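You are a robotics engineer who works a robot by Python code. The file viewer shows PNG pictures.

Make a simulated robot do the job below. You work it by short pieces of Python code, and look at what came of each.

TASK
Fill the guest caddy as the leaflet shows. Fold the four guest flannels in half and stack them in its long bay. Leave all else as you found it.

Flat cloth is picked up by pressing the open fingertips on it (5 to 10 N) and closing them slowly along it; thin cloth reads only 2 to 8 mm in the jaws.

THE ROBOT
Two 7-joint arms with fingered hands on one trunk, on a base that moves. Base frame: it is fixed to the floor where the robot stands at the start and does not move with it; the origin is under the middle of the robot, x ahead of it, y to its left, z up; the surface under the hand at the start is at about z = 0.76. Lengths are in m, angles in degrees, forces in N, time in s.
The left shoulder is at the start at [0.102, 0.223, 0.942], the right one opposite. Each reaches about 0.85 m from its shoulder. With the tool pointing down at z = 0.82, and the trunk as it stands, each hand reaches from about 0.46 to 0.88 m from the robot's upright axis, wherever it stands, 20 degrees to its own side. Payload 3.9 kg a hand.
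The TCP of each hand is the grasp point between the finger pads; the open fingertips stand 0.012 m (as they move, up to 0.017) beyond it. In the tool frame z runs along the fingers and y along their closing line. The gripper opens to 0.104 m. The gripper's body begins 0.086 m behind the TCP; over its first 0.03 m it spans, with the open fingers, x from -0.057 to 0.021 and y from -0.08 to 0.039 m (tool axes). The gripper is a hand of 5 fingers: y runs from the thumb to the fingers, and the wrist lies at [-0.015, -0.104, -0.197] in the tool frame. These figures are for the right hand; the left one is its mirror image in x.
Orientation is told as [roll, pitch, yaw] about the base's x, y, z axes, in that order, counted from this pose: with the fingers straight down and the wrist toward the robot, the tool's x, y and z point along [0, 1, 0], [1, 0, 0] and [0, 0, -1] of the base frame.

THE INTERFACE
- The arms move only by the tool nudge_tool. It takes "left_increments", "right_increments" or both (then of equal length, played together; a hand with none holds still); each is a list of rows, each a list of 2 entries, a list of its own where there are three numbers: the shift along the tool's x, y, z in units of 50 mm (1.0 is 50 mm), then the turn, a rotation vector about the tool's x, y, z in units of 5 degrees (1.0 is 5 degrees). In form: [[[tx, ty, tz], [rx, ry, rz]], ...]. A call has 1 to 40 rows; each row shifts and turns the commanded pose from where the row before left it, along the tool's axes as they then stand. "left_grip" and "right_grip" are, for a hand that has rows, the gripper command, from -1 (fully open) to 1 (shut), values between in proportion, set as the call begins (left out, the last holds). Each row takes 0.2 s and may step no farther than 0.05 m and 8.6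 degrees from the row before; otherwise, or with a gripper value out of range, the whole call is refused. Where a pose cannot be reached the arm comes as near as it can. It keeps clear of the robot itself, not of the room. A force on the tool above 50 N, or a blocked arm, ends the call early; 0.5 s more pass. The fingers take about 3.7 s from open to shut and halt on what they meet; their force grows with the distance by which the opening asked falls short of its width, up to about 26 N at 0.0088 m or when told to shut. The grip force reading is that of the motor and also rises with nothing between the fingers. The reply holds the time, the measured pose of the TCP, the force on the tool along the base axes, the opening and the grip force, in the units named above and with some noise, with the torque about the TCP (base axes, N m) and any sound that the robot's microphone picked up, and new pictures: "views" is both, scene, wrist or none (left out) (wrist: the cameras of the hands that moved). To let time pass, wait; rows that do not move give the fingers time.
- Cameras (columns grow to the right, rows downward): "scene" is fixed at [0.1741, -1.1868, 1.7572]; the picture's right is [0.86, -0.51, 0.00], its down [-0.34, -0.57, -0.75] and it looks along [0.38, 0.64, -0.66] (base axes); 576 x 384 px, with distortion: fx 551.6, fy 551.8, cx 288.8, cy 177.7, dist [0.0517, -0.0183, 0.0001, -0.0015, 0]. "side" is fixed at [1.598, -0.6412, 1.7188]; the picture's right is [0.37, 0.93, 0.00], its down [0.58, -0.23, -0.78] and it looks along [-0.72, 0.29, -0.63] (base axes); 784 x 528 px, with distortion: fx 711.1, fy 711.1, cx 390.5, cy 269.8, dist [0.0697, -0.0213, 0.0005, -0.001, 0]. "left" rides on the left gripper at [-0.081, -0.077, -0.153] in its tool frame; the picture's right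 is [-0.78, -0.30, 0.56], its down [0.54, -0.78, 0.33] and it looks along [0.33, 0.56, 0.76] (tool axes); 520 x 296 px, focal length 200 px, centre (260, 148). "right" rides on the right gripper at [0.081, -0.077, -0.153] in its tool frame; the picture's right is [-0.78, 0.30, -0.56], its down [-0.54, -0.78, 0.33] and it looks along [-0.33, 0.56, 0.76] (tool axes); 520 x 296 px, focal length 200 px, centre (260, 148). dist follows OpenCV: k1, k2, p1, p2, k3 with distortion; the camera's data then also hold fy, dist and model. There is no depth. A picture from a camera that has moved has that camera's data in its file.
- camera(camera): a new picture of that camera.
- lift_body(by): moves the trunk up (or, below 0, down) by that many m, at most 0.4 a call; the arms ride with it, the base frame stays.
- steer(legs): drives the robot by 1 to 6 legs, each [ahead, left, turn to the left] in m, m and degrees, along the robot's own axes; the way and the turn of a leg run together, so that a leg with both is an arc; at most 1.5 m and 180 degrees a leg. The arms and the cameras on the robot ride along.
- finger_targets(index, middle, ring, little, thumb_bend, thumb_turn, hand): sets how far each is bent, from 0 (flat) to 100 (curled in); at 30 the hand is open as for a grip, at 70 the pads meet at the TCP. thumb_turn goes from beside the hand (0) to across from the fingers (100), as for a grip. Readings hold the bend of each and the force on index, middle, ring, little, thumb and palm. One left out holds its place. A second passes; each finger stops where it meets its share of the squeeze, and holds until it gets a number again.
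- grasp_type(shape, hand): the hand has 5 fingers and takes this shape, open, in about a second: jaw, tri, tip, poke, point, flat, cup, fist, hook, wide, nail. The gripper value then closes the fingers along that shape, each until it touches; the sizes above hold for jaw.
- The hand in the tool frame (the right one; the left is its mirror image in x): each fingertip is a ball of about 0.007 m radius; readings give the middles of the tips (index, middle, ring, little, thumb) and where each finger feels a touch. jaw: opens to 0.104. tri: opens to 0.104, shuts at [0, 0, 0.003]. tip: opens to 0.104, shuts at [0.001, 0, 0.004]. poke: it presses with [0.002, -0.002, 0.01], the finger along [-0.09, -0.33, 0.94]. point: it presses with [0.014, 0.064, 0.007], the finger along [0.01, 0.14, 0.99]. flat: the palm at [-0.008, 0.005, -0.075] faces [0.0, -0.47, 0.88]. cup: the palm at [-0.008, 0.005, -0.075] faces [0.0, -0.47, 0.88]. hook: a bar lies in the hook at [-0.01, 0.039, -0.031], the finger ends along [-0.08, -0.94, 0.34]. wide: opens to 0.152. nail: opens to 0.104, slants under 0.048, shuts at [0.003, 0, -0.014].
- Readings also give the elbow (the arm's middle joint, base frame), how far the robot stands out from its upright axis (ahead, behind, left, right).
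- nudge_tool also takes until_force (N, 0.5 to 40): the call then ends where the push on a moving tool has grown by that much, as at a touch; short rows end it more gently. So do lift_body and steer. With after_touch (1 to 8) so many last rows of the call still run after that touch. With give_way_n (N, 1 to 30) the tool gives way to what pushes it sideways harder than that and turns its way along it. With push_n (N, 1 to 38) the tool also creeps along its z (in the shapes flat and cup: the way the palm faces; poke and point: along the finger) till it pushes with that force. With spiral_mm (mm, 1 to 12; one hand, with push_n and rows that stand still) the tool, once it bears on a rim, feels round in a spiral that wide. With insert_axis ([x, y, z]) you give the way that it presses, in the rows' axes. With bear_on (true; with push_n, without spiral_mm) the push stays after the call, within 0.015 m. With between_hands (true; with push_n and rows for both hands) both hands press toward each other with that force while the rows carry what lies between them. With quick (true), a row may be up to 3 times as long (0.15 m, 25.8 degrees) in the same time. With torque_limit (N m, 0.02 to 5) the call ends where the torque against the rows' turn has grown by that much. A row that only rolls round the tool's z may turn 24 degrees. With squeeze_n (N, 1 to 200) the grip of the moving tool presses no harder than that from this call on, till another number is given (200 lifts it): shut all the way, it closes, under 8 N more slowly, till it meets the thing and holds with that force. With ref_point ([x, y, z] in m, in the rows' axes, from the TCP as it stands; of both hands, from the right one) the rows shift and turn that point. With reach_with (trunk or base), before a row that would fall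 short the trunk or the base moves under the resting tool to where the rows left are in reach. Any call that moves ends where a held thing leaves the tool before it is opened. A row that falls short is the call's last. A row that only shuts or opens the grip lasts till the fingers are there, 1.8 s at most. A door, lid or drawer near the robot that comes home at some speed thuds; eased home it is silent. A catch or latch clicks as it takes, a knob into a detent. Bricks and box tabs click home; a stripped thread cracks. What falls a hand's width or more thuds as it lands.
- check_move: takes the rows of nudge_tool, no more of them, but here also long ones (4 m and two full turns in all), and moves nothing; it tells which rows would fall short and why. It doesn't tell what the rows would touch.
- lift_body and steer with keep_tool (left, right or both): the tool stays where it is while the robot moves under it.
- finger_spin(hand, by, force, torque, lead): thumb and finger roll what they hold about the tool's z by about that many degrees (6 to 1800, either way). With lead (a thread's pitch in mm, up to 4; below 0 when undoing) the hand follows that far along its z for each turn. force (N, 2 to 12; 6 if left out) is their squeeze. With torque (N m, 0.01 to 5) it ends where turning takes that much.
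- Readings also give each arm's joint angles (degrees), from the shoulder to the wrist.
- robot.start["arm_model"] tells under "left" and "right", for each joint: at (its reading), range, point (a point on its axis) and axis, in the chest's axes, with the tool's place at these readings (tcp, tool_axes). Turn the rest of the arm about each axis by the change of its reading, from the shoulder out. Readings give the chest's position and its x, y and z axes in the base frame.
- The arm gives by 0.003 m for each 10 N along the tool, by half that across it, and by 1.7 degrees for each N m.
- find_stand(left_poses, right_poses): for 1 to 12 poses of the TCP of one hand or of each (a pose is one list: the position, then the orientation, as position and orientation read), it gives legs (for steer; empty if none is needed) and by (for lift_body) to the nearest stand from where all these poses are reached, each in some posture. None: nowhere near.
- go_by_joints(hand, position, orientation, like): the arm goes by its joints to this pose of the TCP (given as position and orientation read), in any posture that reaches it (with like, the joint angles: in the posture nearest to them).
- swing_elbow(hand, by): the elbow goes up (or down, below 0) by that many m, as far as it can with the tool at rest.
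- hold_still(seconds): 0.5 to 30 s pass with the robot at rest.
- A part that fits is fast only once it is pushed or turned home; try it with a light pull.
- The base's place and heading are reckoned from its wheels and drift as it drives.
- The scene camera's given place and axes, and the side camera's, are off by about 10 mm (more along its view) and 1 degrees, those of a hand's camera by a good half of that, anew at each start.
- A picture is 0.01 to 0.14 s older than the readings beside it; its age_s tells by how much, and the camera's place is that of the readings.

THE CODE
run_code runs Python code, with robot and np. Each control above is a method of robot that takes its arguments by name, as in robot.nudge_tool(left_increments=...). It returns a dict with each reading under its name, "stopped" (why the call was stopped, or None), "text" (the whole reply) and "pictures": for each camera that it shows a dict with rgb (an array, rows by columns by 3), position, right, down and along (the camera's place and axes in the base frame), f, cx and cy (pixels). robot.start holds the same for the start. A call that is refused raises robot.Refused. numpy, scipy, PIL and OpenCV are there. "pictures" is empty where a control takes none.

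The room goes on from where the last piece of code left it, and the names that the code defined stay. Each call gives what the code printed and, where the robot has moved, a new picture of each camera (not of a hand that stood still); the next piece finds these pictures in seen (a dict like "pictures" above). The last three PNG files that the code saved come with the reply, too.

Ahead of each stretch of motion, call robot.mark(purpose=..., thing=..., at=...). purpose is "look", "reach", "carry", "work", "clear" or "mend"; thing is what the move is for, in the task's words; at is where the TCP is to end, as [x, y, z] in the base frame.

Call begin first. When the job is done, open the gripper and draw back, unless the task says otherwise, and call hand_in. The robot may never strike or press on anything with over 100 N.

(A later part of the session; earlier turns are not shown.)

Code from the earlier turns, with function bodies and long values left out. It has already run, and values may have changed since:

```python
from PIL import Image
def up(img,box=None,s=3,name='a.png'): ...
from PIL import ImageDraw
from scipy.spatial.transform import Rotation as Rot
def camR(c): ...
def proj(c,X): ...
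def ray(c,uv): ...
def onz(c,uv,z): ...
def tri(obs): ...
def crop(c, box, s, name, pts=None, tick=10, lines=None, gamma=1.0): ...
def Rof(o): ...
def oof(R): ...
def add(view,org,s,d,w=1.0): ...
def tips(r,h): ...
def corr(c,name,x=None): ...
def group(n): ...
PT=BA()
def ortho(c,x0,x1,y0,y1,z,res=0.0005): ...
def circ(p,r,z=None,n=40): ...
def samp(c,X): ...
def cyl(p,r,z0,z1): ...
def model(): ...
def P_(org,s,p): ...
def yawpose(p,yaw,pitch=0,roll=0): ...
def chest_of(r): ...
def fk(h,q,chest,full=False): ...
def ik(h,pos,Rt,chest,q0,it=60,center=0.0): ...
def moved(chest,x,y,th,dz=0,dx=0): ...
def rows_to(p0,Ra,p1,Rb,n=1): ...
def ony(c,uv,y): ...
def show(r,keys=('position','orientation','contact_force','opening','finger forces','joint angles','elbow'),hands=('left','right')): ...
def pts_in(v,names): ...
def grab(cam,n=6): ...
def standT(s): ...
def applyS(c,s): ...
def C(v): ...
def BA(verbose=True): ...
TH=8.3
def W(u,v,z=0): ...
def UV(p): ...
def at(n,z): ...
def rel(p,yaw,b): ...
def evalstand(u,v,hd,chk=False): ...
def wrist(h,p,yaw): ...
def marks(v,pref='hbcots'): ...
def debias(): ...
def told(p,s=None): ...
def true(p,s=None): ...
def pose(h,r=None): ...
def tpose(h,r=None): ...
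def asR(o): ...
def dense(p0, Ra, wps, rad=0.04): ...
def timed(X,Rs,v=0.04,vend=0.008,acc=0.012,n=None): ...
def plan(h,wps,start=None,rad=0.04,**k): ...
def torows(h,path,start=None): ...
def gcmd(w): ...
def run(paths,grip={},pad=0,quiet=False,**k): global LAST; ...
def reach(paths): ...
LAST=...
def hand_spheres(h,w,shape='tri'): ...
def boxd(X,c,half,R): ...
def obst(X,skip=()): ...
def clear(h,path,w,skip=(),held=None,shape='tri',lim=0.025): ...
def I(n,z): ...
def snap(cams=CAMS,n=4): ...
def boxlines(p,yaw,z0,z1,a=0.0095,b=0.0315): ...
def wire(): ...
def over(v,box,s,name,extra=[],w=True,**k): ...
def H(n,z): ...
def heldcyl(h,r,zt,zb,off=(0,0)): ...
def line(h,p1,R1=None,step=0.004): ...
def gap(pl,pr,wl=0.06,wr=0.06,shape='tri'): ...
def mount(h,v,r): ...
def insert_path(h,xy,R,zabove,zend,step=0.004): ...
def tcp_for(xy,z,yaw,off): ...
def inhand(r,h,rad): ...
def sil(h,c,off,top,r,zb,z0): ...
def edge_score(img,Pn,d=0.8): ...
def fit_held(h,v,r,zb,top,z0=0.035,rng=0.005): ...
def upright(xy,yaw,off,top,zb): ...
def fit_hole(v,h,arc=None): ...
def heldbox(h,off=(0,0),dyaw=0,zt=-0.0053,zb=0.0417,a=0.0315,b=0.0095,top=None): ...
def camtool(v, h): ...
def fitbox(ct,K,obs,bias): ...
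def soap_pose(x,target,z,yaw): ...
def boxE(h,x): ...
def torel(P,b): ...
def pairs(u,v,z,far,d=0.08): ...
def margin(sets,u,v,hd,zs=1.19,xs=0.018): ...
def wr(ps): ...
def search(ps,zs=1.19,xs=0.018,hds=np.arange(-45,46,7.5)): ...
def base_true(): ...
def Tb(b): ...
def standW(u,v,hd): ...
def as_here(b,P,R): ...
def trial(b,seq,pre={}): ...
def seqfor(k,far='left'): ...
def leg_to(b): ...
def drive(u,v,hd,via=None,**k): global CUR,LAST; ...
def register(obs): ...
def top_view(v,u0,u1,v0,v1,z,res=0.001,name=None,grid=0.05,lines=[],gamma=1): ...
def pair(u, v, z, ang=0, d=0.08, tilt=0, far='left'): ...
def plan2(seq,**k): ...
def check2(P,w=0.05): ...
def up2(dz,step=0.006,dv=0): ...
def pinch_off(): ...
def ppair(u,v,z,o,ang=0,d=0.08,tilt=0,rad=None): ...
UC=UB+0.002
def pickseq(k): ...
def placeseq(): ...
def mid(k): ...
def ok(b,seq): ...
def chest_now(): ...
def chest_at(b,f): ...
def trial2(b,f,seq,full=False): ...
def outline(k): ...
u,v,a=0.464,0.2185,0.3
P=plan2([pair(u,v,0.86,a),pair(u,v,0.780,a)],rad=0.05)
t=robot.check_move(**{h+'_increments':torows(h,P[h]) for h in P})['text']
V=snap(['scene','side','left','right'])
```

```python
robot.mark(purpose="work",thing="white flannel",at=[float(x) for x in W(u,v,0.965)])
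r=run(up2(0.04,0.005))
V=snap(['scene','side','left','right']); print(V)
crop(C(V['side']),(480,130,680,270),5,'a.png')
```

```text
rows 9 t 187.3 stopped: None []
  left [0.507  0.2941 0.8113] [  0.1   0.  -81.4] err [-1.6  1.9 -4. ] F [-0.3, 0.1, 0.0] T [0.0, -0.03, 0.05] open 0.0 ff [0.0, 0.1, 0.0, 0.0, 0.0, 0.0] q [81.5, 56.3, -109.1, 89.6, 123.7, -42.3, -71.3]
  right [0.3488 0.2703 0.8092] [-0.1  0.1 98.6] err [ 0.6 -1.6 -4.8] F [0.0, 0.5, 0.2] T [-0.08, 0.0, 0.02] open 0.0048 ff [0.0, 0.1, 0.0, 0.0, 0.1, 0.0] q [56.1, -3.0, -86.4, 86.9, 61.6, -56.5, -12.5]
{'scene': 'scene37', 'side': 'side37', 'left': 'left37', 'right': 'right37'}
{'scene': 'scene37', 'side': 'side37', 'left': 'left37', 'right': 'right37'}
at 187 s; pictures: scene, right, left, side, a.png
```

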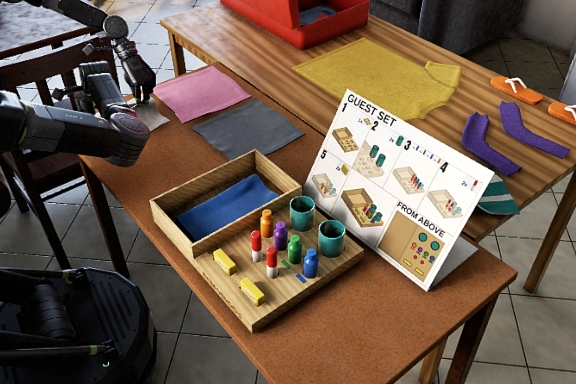

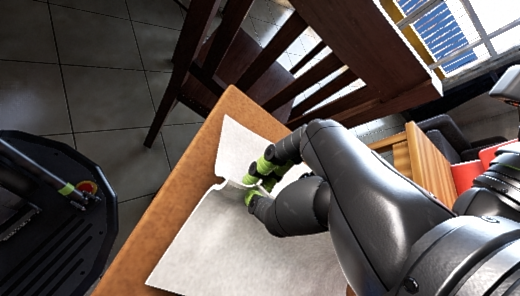

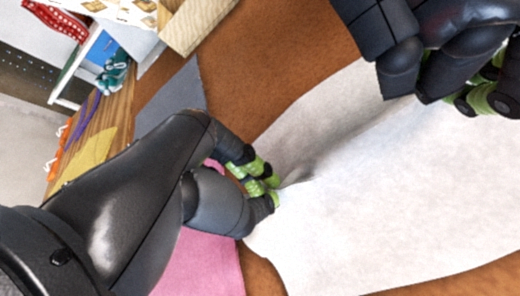

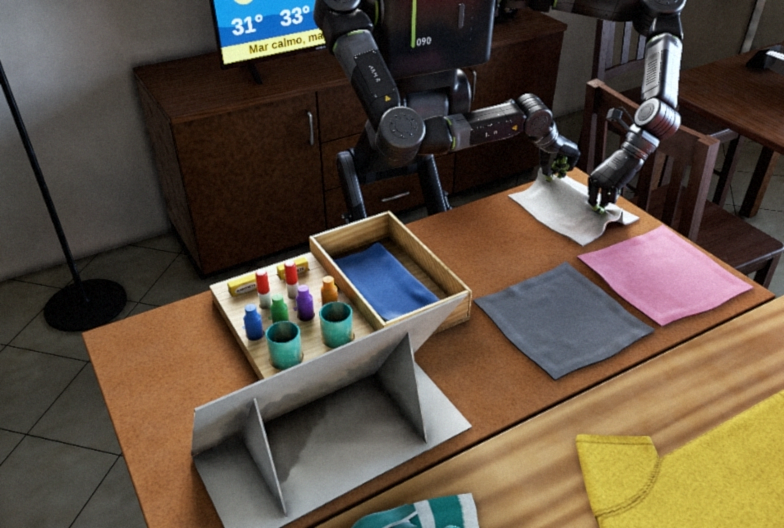

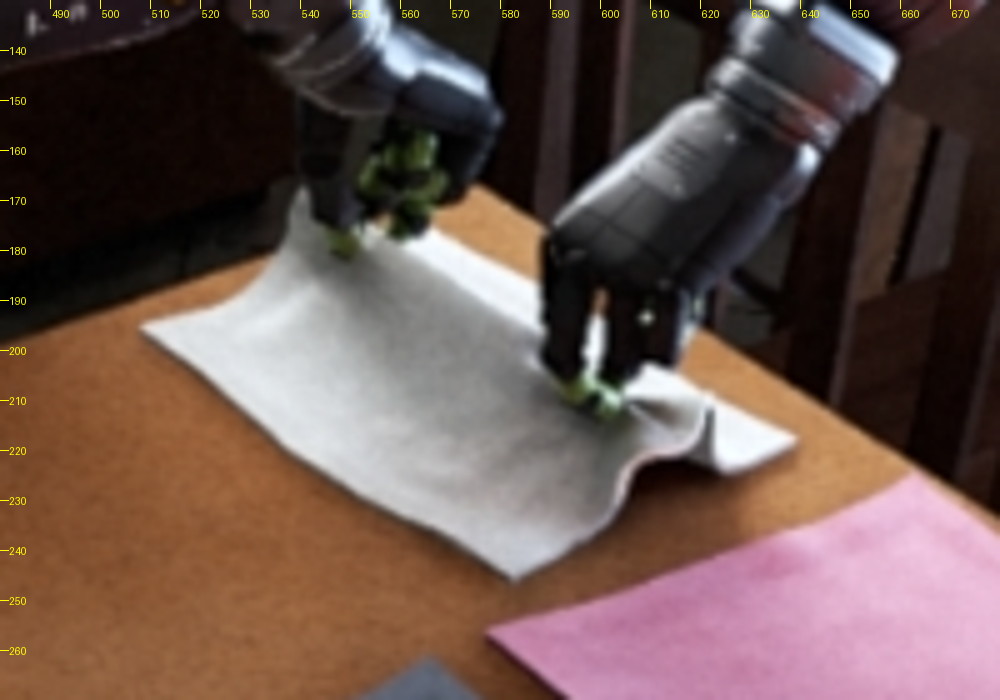

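```python
P=plan2([pair(u,v,0.965,a)],v=0.02,acc=0.005)
reach(P)
r=run(P)
V=snap(['scene','side','left','right']); print(V)
crop(C(V['side']),(480,70,700,270),4.5,'a.png')
```

```text
n 10 ['every row is in reach']
rows 10 t 189.7 stopped: None []
  left [0.5069 0.296  0.964 ] [  0.1   0.  -81.5] err [ 0.2  0.9 -1. ] F [0.0, -0.2, -0.2] T [0.01, 0.01, 0.02] open 0.0 ff [0.0, 0.0, 0.0, 0.0, 0.1, 0.1] q [100.9, 62.3, -107.6, 98.9, 123.9, -56.7, -58.0]
  right [0.3482 0.2709 0.965 ] [-0.1  0.1 98.6] err [-0.3 -0.3  0. ] F [0.2, 0.6, 0.0] T [-0.1, 0.02, 0.03] open 0.0048 ff [0.1, 0.0, 0.0, 0.0, 0.0, 0.1] q [82.1, -3.2, -86.5, 96.6, 80.3, -58.0, 1.0]
{'scene': 'scene38', 'side': 'side38', 'left': 'left38', 'right': 'right38'}
{'scene': 'scene38', 'side': 'side38', 'left': 'left38', 'right': 'right38'}
at 190 s; pictures: scene, right, left, side, a.png
```

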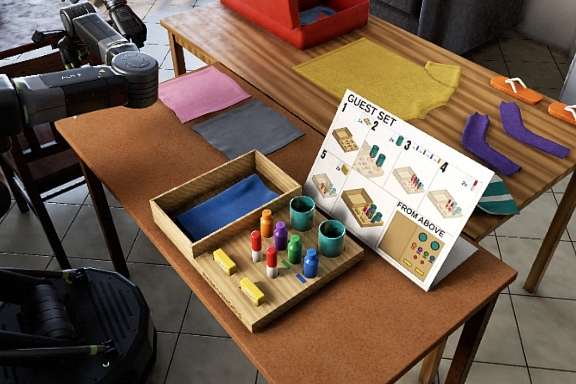

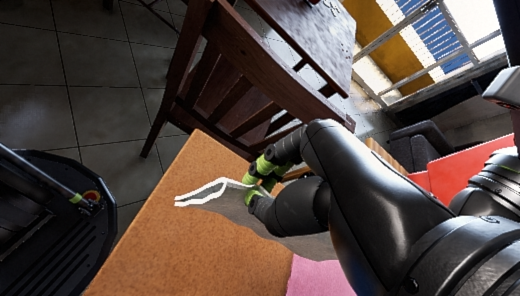

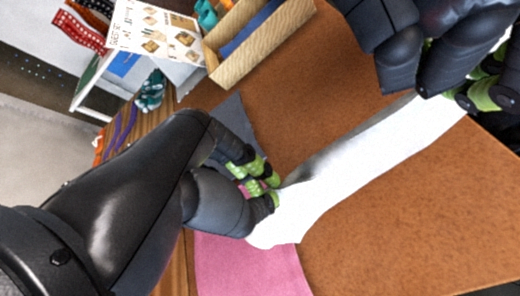

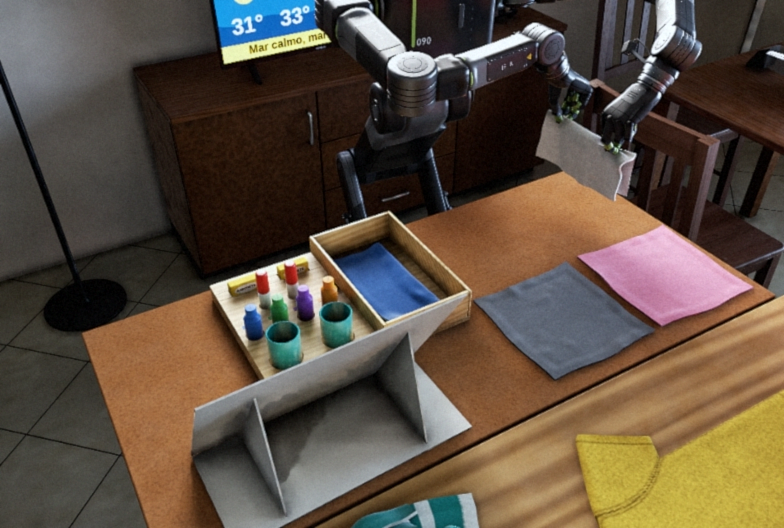

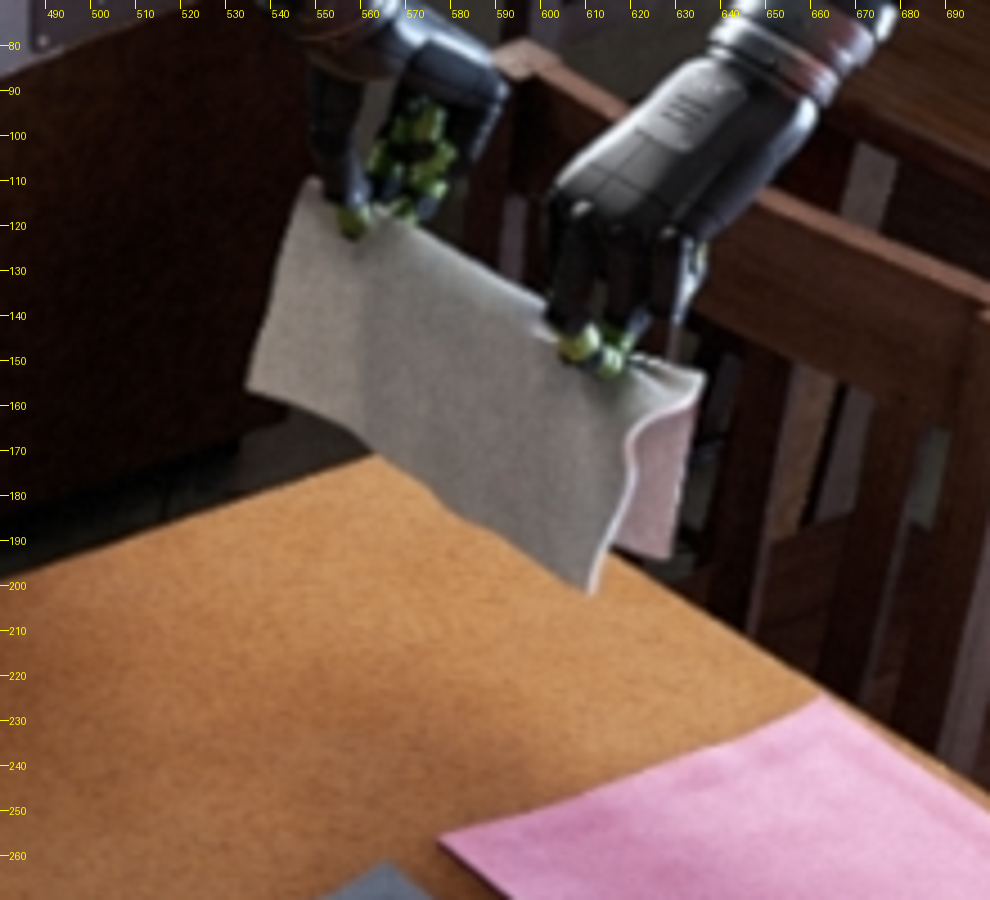

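```python
o=pinch_off(); print(o)
b=(0.195,-0.06,-18)
print('G',trial2(b,0,placeseq()+mid('G')+pickseq('G')+mid('G')+placeseq()))
robot.mark(purpose="carry",thing="white flannel",at=[float(x) for x in W(UC,-0.288,0.81)])
r=drive(*b)
V=snap(['scene','side','left','right']); print(V)
```

```text
{'left': np.float64(-0.0067), 'right': np.float64(0.0007000000000000001)}
G OK
leg [  0.143  -0.071 -10.079]
stopped None base [ 0.1963 -0.0631] -18.321417013273333
left [0.6915 0.0326 0.9639] [ -0.1   0.1 -99.8] 0.0 [0.0, 0.0, 0.1, 0.0, 0.0, 0.0]
right [0.5332 0.0585 0.9646] [ 0.2 -0.1 80.2] 0.0048 [0.1, 0.0, 0.0, 0.0, 0.0, 0.0]
{'scene': 'scene39', 'side': 'side39', 'left': 'left39', 'right': 'right39'}
{'scene': 'scene39', 'side': 'side39', 'left': 'left39', 'right': 'right39'}
at 193 s; pictures: scene, right, left, side
```

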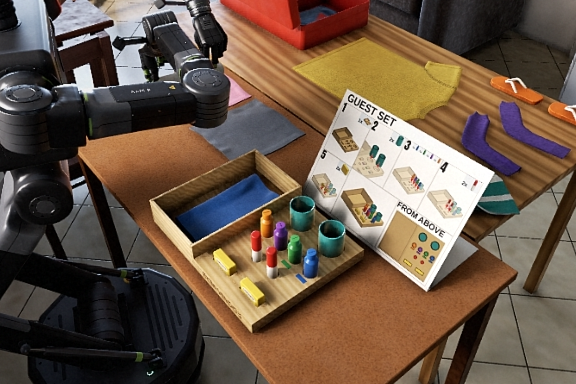

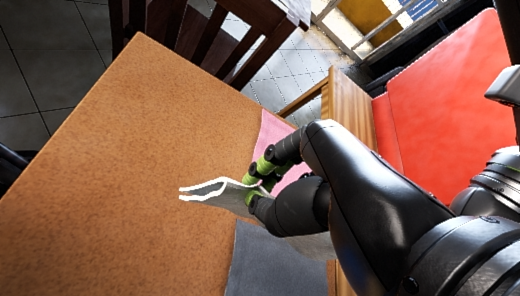

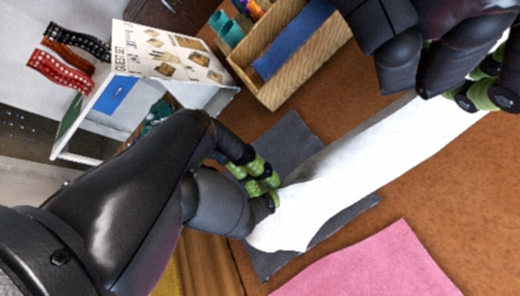

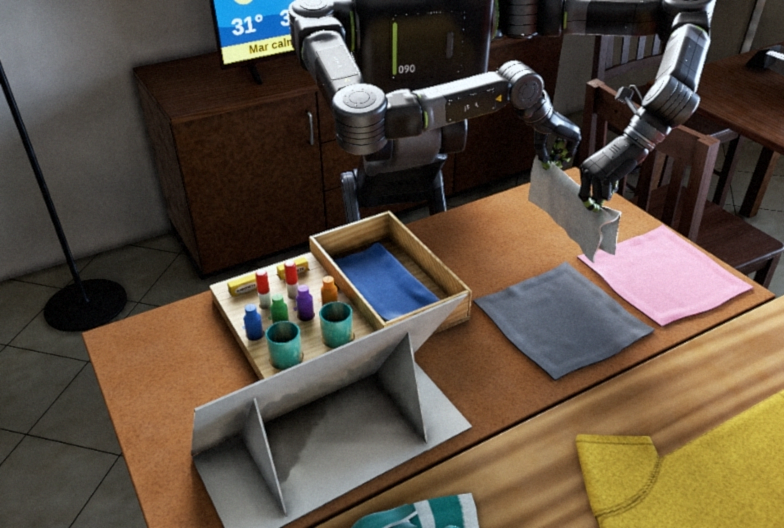

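```python
def ovl(view,box,s,name,keys,gamma=1):
    c=C(view); x0,y0,x1,y1=box
    img=c['rgb'][y0:y1,x0:x1]
    if gamma!=1: img=(255*(img/255.)**gamma).astype(np.uint8)
    im=Image.fromarray(img).resize((int((x1-x0)*s),int((y1-y0)*s)),Image.BICUBIC); d=ImageDraw.Draw(im)
    for k in keys:
        if (PT[k]-c['position'])@c['along']<0.02: continue
        q=(proj(c,PT[k])[0]-[x0,y0])*s
        if 0<q[0]<im.size[0] and 0<q[1]<im.size[1]:
            d.line([(q[0]-5,q[1]),(q[0]+5,q[1])],fill=(0,255,255)); d.line([(q[0],q[1]-5),(q[0],q[1]+5)],fill=(0,255,255)); d.text((q[0]+6,q[1]+3),'%s %d,%d'%(k,q[0],q[1]),fill=(0,255,255))
    im.save(name)
KS=[k for k in PT if k[:2] in('fG','fP') or k[0] in 'bT']
ovl('left39',(200,0,460,296),4,'a.png',KS)
ovl('right39',(110,10,350,296),4,'b.png',KS)
```

```text
at 193 s; pictures: a.png, b.png
```

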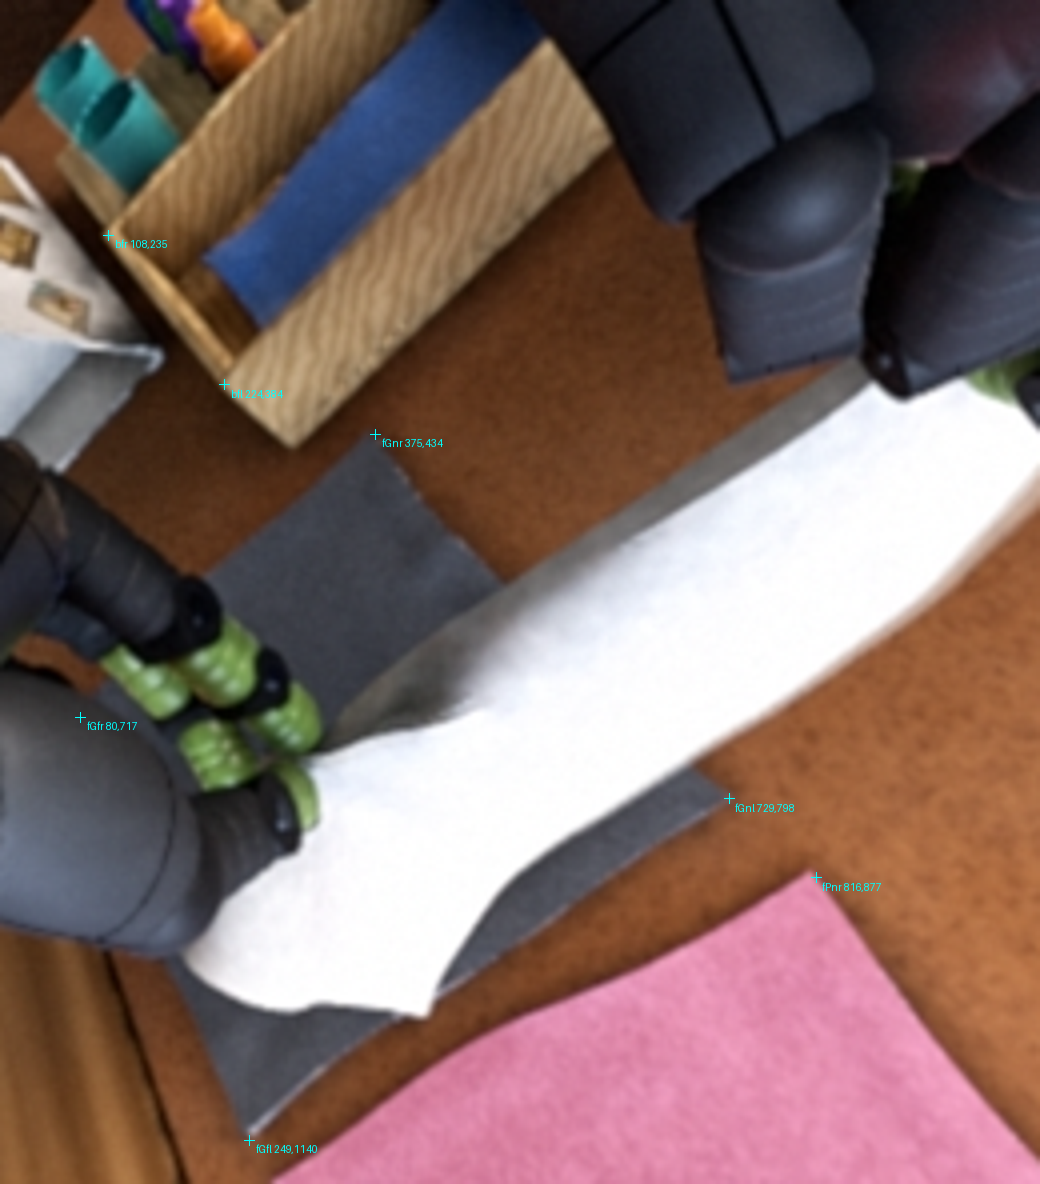

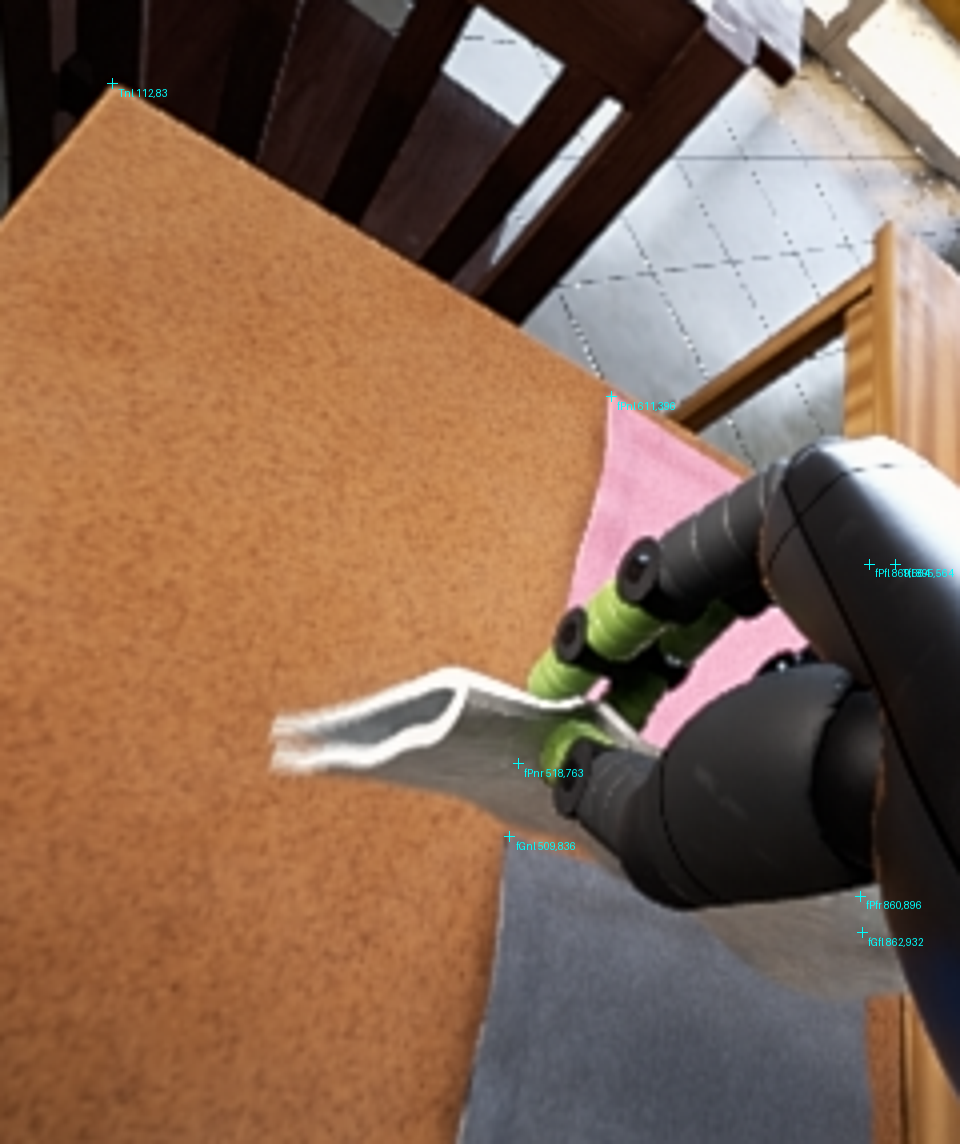

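```python
register([('left39',(200,0),4,{'bfr':(108,232),'bfl':(222,380),'fGnr':(368,431),'fGnl':(728,795),'fPnr':(811,870),'fGfl':(248,1136)}),('right39',(110,10),4,{'Tnl':(114,85),'fPnl':(611,396),'fGnl':(507,836)})])
V=snap(['scene','side','left','right']); print(V)
crop(C(V['side']),(500,130,660,280),6,'a.png')
crop(C(V['left']),(220,80,520,280),3.5,'b.png')
crop(C(V['right']),(150,140,350,280),5,'c.png')
print([UV(tpose(h)[0]) for h in('left','right')])
```

```text
stand change [0.88 1.66 0.09] rms 0.6179676988672278
{'scene': 'scene40', 'side': 'side40', 'left': 'left40', 'right': 'right40'}
{'scene': 'scene40', 'side': 'side40', 'left': 'left40', 'right': 'right40'}
[array([0.6918, 0.0344, 0.9639]), array([0.5334, 0.0601, 0.9646])]
at 196 s; pictures: a.png, b.png, c.png
```

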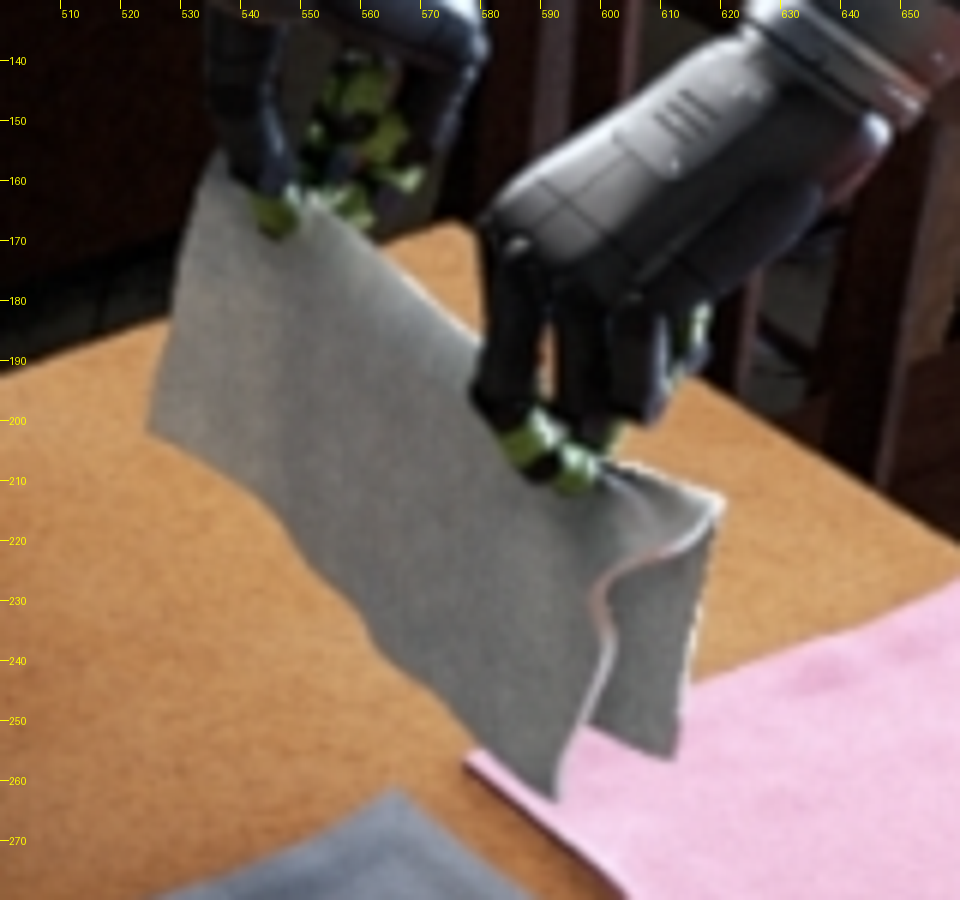

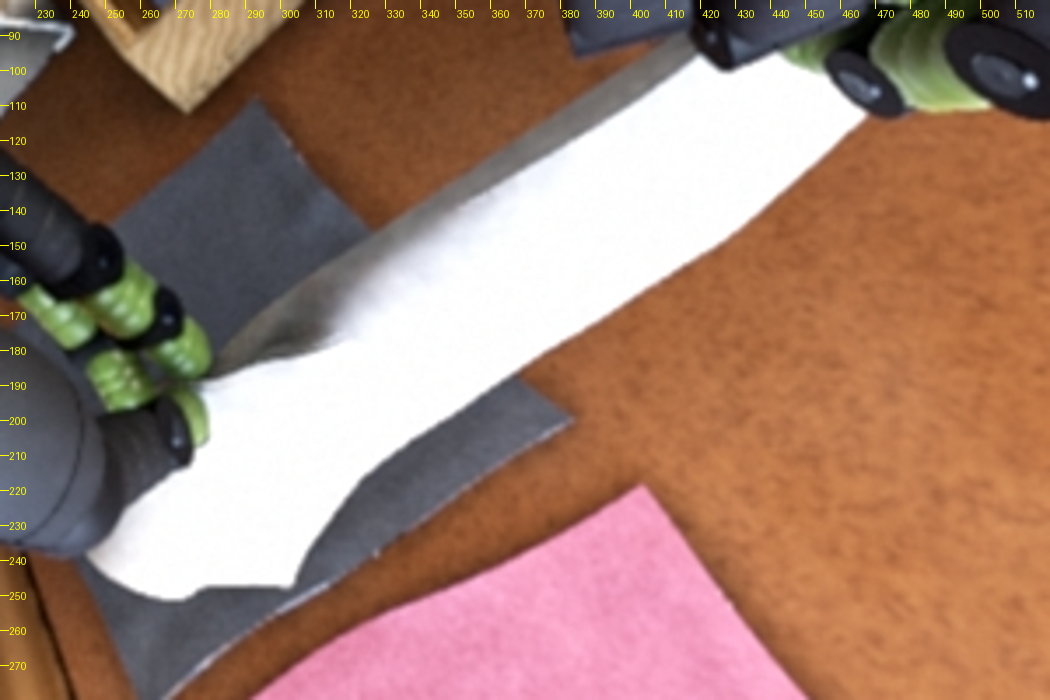

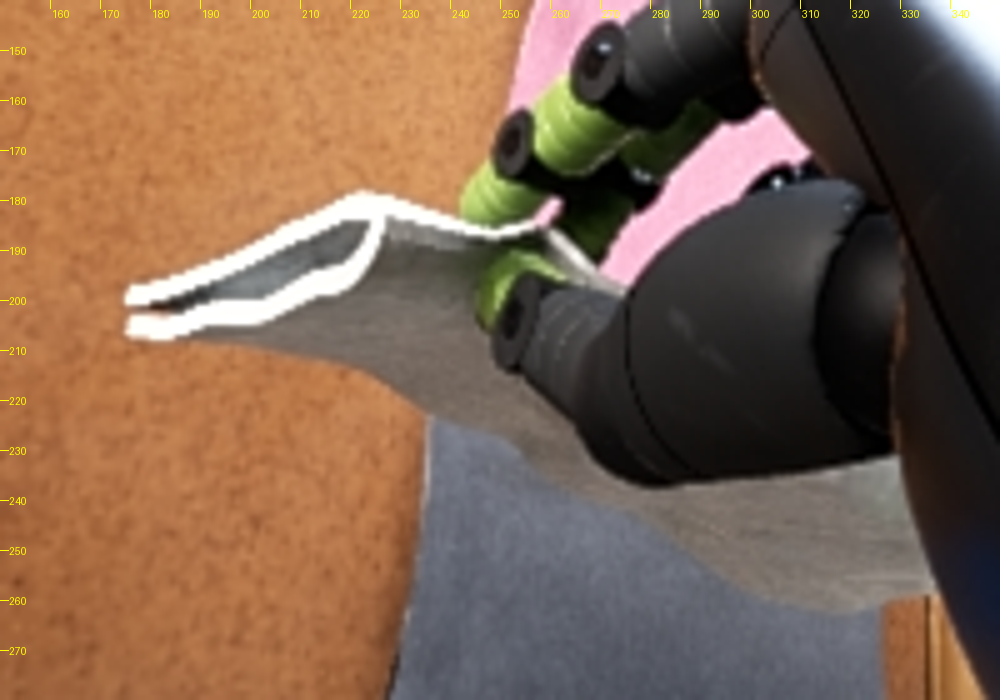

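```python
def rel(X):
    pl,pr=tpose('left')[0],tpose('right')[0]; e=(pl-pr); e[2]=0; e/=np.linalg.norm(e); n=np.array([-e[1],e[0],0]); d=X-(pl+pr)/2
    return np.round([d@e,d@n,d[2]],4)
for obs in [[('side40',(524.3,201.5)),('right40',(175,206))],[('side40',(612.5,256.5)),('left40',(303.5,247))]]:
    t=tri([(C(v),np.array(p)) for v,p in obs]); X=t[0] if isinstance(t,tuple) else t; print(t,rel(X))
print(LAST['left_fingertips'],LAST['right_fingertips'])
```

```text
[0.4735 0.1163 0.8536] [-0.1256 -0.0209 -0.1106]
[0.7121 0.179  0.8517] [ 0.112   0.0456 -0.1126]
[[-0.009, 0.0019, 0.0035], [0.009, -0.0003, 0.0035], [0.025, -0.0054, -0.0653], [0.037, -0.0051, -0.071], [-0.0015, -0.0142, 0.002]] [[0.0095, 0.0066, 0.0044], [-0.009, 0.0086, 0.0022], [-0.026, -0.0041, -0.0656], [-0.0369, -0.0054, -0.071], [-0.0003, -0.0062, 0.0007]]
at 196 s; pictures: none, as the robot has not moved
```

```python
zb=0.852
print('left layer',[tuple(rel(onz(C('left40'),np.array(p),zb))[:2]) for p in [(303.5,247),(311,230),(322,217),(345,201),(367,187),(400,166),(425,150),(445,133),(467,113)]])
print('right layer',[tuple(rel(onz(C('right40'),np.array(p),zb))[:2]) for p in [(175,206),(200,210),(222,214),(237,224),(250,228),(262,236),(275,241),(300,258),(318,262),(336,258)]])
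print('right layer side',[tuple(rel(onz(C('side40'),np.array(p),zb))[:2]) for p in [(524.3,201.5),(535,208),(545,215),(552,225),(560,233),(566,241),(573,246),(580,254),(593,263.5)]])
print(rel(tri([(C('side40'),np.array((620.3,213))),(C('left40'),np.array((245,237)))])))
print(rel(tri([(C('side40'),np.array((536,155))),(C('right40'),np.array((224,180)))])))
```

```text
left layer [(np.float64(0.1122), np.float64(0.046)), (np.float64(0.0938), np.float64(0.0318)), (np.float64(0.0733), np.float64(0.0235)), (np.float64(0.0384), np.float64(0.0184)), (np.float64(0.0082), np.float64(0.0152)), (np.float64(-0.0335), np.float64(0.0108)), (np.float64(-0.0625), np.float64(0.0076)), (np.float64(-0.0871), np.float64(0.0014)), (np.float64(-0.1139), np.float64(-0.0063))]
right layer [(np.float64(-0.1252), np.float64(-0.0203)), (np.float64(-0.0941), np.float64(-0.0115)), (np.float64(-0.0631), np.float64(-0.0033)), (np.float64(-0.0359), np.float64(-0.0064)), (np.float64(-0.0136), np.float64(-0.0032)), (np.float64(0.0105), np.float64(-0.0057)), (np.float64(0.0362), np.float64(-0.0037)), (np.float64(0.0933), np.float64(-0.0099)), (np.float64(0.1357), np.float64(-0.0027)), (np.float64(0.1815), np.float64(0.0185))]
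right layer side [(np.float64(-0.1278), np.float64(-0.0199)), (np.float64(-0.0964), np.float64(-0.0109)), (np.float64(-0.0646), np.float64(-0.0045)), (np.float64(-0.0264), np.float64(-0.0099)), (np.float64(0.005), np.float64(-0.0095)), (np.float64(0.0339), np.float64(-0.0128)), (np.float64(0.0539), np.float64(-0.0088)), (np.float64(0.0821), np.float64(-0.0103)), (np.float64(0.1178), np.float64(-0.0035))]
[ 0.117   0.0323 -0.0024]
[-0.119  -0.0101  0.0076]
at 196 s; pictures: none, as the robot has not moved
```

```python
def qpair(u,v,z,o,yl=0,yr=0,ang=0,d=0.08,rad=None):
    s=pair(u,v,z,ang,d); out={}
    for h,y in(('left',yl),('right',yr)):
        R=Rot.from_euler('z',y,degrees=True).as_matrix()@s[h][1]; out[h]=(s[h][0]-R@np.array([0,o[h],0]),R)
    if rad is not None: out['rad']=(rad,)
    return out
o=pinch_off(); print(o)
print('pinch spacing',np.linalg.norm((tpose('left')[0]+tpose('left')[1]@[0,o['left'],0])-(tpose('right')[0]+tpose('right')[1]@[0,o['right'],0])))
YL=-18
carry=[qpair(UC+0.01,-0.20,0.982,o,YL,rad=0.1),qpair(UC,-0.366,0.978,o,YL,rad=0.025),qpair(UC,-0.378,0.935,o,YL,rad=0.02),qpair(UC,-0.396,0.904,o,YL)]
P=plan2(carry,v=0.025,acc=0.005,vend=0.005)
check2(P,0.01)
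lay=[qpair(UC,-0.395,0.894,o,YL),qpair(UC,-0.36,0.881,o,YL),qpair(UC,-0.322,0.853,o,YL),qpair(UC,-0.296,0.825,o,YL*0.7),qpair(UC,-0.288,0.808,o,YL*0.5)]
for h in('left','right'): clear(h,[s[h] for s in lay],0.03,skip=('table',))
print(trial2(UV(np.r_[base_true()[:2],0])[:2].tolist()+[base_true()[2]-TH],0,carry+lay))
```

```text
{'left': np.float64(-0.0067), 'right': np.float64(0.0007000000000000001)}
pinch spacing 0.1605861803677676
left clear {} of 25
right clear {} of 25
hand gap 0.053 0
n 25 ['every row is in reach']
left clear {'wallL': (21, 4), 'wallF': (24, 4)} of 5
right clear {'wallL': (14, 4)} of 5
OK
at 196 s; pictures: scene, side
```

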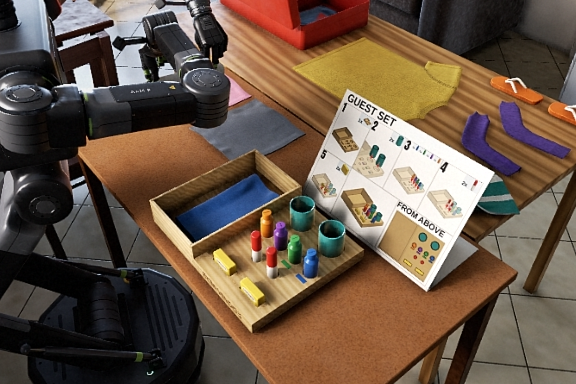

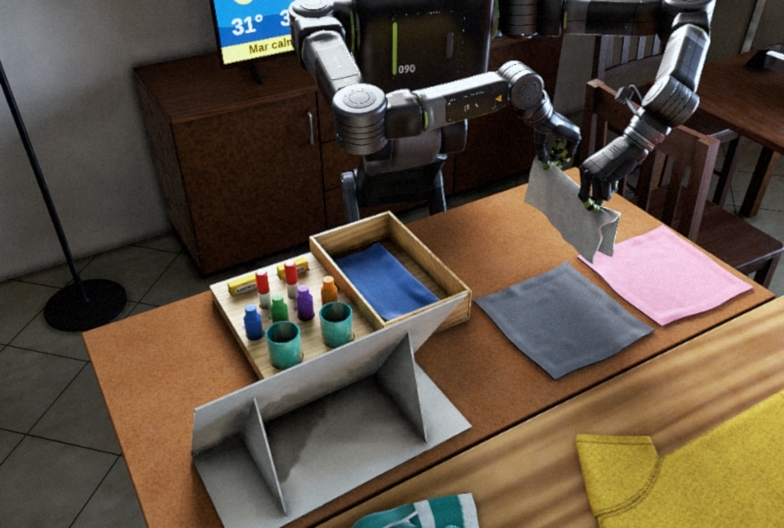

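```python
def pinches(P,o): 
    return [np.array([p+R@np.array([0,o[h],0]) for p,R in P[h]]) for h in('left','right')]
A,B=pinches(P,o); print(np.round(np.linalg.norm(A-B,axis=1),4)); print(np.round(np.degrees(np.arctan2((A-B)[:,1],(A-B)[:,0]))-TH,1))
```

```text
[0.1604 0.1602 0.16   0.1596 0.1592 0.1589 0.1585 0.1582 0.1582 0.1584 0.1585 0.1588 0.159  0.1593 0.1596 0.1597 0.1598 0.1598 0.1599 0.16   0.16
 0.16   0.16   0.16   0.16  ]
[-6.9 -6.6 -6.2 -5.8 -5.5 -5.2 -4.9 -4.5 -4.3 -4.  -3.7 -3.5 -3.2 -2.9 -2.7 -2.4 -2.1 -1.6 -0.9 -0.3 -0.2 -0.2 -0.1 -0.  -0. ]
at 196 s; pictures: none, as the robot has not moved
```

```python
robot.mark(purpose="carry",thing="white flannel",at=[float(x) for x in W(UC,-0.288,0.808)])
r=run(P)
V=snap(['scene','side','left','right']); print(V)
crop(C(V['side']),(290,190,490,350),5,'a.png',gamma=0.7)
crop(C(V['left']),(180,20,520,296),3,'b.png',gamma=0.8)
crop(C(V['right']),(80,100,380,296),3.3,'c.png',gamma=0.7)
```

```text
rows 25 t 202.4 stopped: None []
  left [ 0.6336 -0.3138  0.9045] [  0.2   0.1 -99.4] err [-0.8  0.3  0.5] F [-0.2, 0.2, -0.3] T [-0.05, -0.02, 0.06] open 0.0 ff [0.1, 0.0, 0.0, 0.0, 0.0, 0.1] q [82.8, -7.2, -93.5, 56.3, 103.4, -50.5, -33.7]
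  right [ 0.4771 -0.331   0.904 ] [ 0.   0.  98.3] err [-0.2  0.3  0. ] F [0.0, 0.2, -0.1] T [-0.03, -0.01, 0.01] open 0.0048 ff [0.1, 0.1, 0.0, 0.1, 0.0, 0.0] q [67.5, 71.6, -78.5, 113.7, 114.2, -69.8, -74.7]
{'scene': 'scene41', 'side': 'side41', 'left': 'left41', 'right': 'right41'}
{'scene': 'scene41', 'side': 'side41', 'left': 'left41', 'right': 'right41'}
at 203 s; pictures: scene, right, left, side, a.png, b.png, c.png
```

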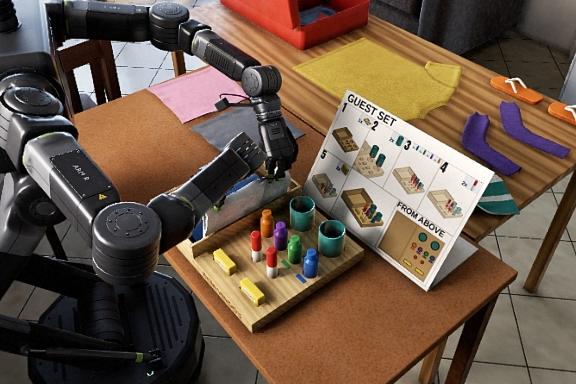

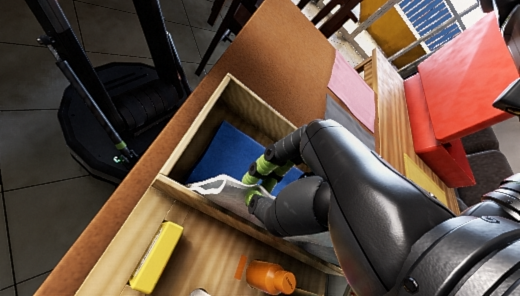

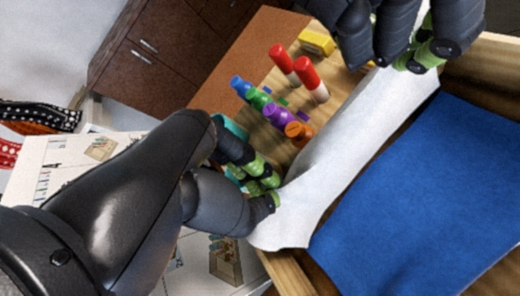

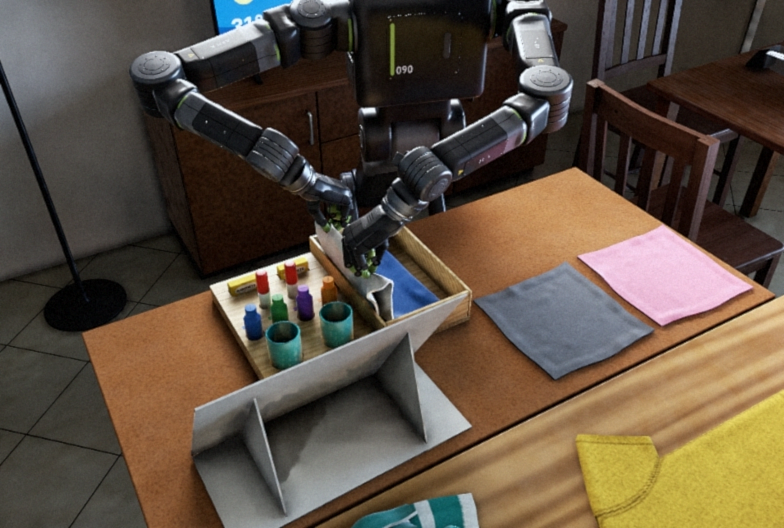

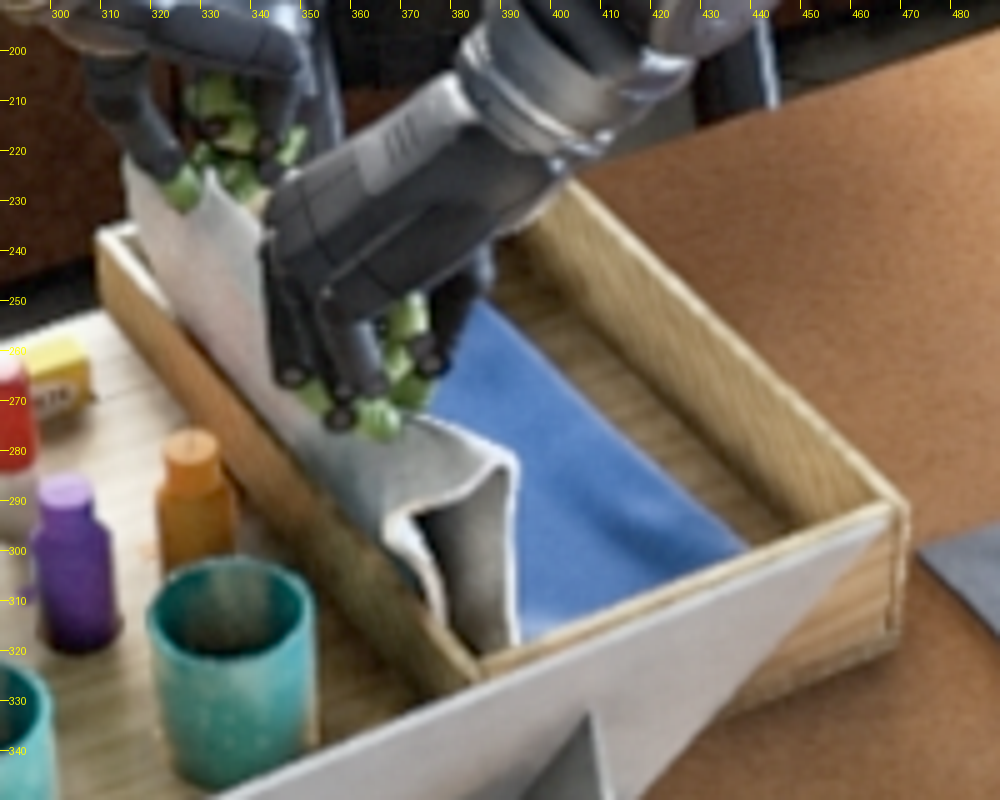

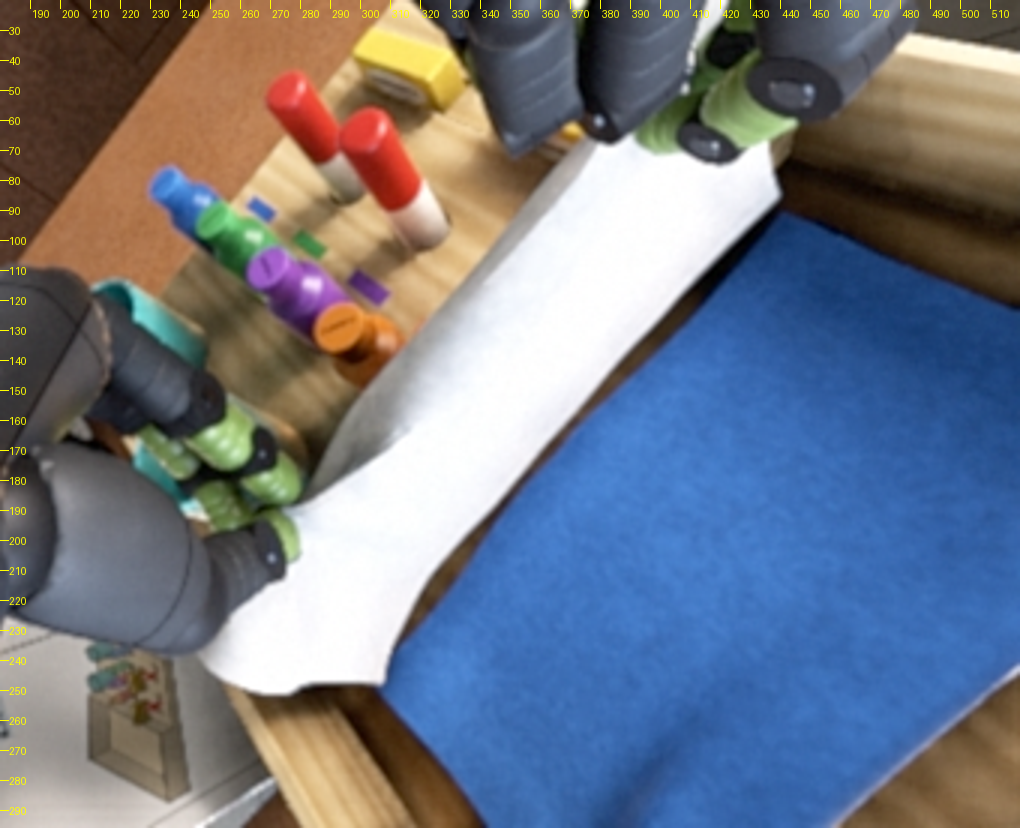

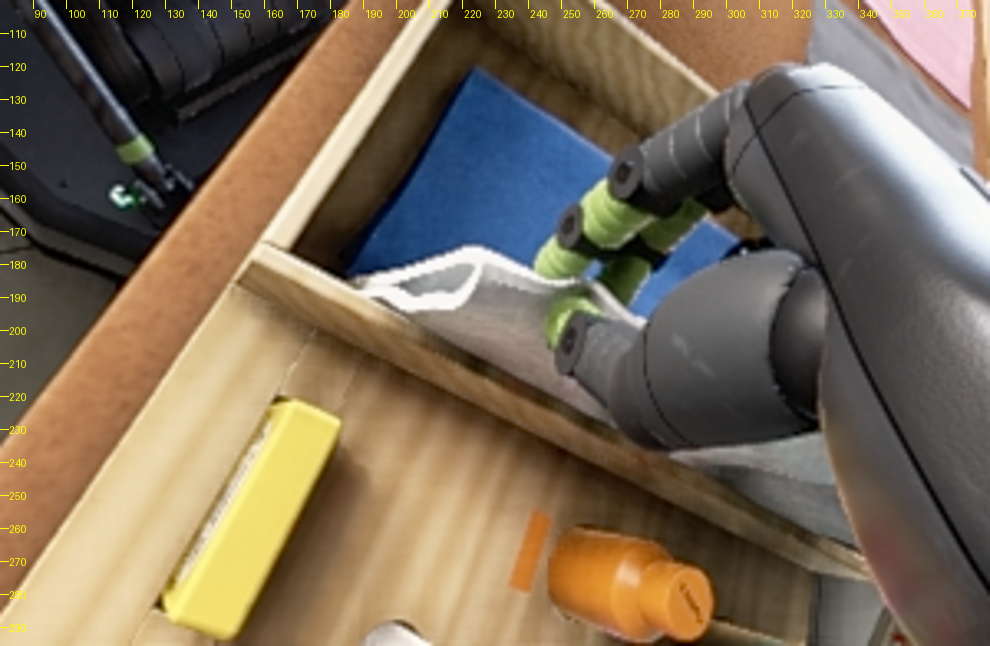

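```python
lay=[qpair(UC,-0.392,0.892,o,YL),qpair(UC,-0.36,0.879,o,YL),qpair(UC,-0.322,0.851,o,YL),qpair(UC,-0.296,0.824,o,YL*0.8),qpair(UC,-0.286,0.808,o,YL*0.6)]
P=plan2(lay,v=0.010,rad=0.015)
check2(P,0.03)
r=run(P)
V=snap(['scene','side','left','right']); print(V)
crop(C(V['side']),(290,190,490,350),5,'a.png',gamma=0.7)
crop(C(V['left']),(180,20,520,296),3,'b.png',gamma=0.8)
crop(C(V['right']),(80,100,380,296),3.3,'c.png',gamma=0.7)
```

```text
left clear {'wallL': (19, 15), 'wallF': (25, 15)} of 16
right clear {'wallL': (12, 15)} of 16
hand gap 0.064 15
n 16 ['every row is in reach']
rows 16 t 206.7 stopped: None []
  left [ 0.6199 -0.2049  0.8084] [ -0.1   0.1 -92.9] err [0.5 0.5 0.4] F [-0.9, -0.1, 0.2] T [-0.04, -0.05, 0.06] open 0.0 ff [0.1, 0.0, 0.1, 0.0, 0.1, 0.0] q [76.2, 11.6, -102.4, 78.8, 90.3, -36.6, -20.2]
  right [ 0.4605 -0.2221  0.8085] [ 0.   0.  98.3] err [-1.   0.3  0.5] F [0.2, 0.1, 0.3] T [-0.05, -0.03, 0.0] open 0.0048 ff [0.1, 0.0, 0.0, 0.0, 0.0, 0.0] q [57.5, 57.3, -85.8, 116.7, 94.4, -53.8, -60.0]
{'scene': 'scene42', 'side': 'side42', 'left': 'left42', 'right': 'right42'}
{'scene': 'scene42', 'side': 'side42', 'left': 'left42', 'right': 'right42'}
at 207 s; pictures: scene, right, left, side, a.png, b.png, c.png
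```

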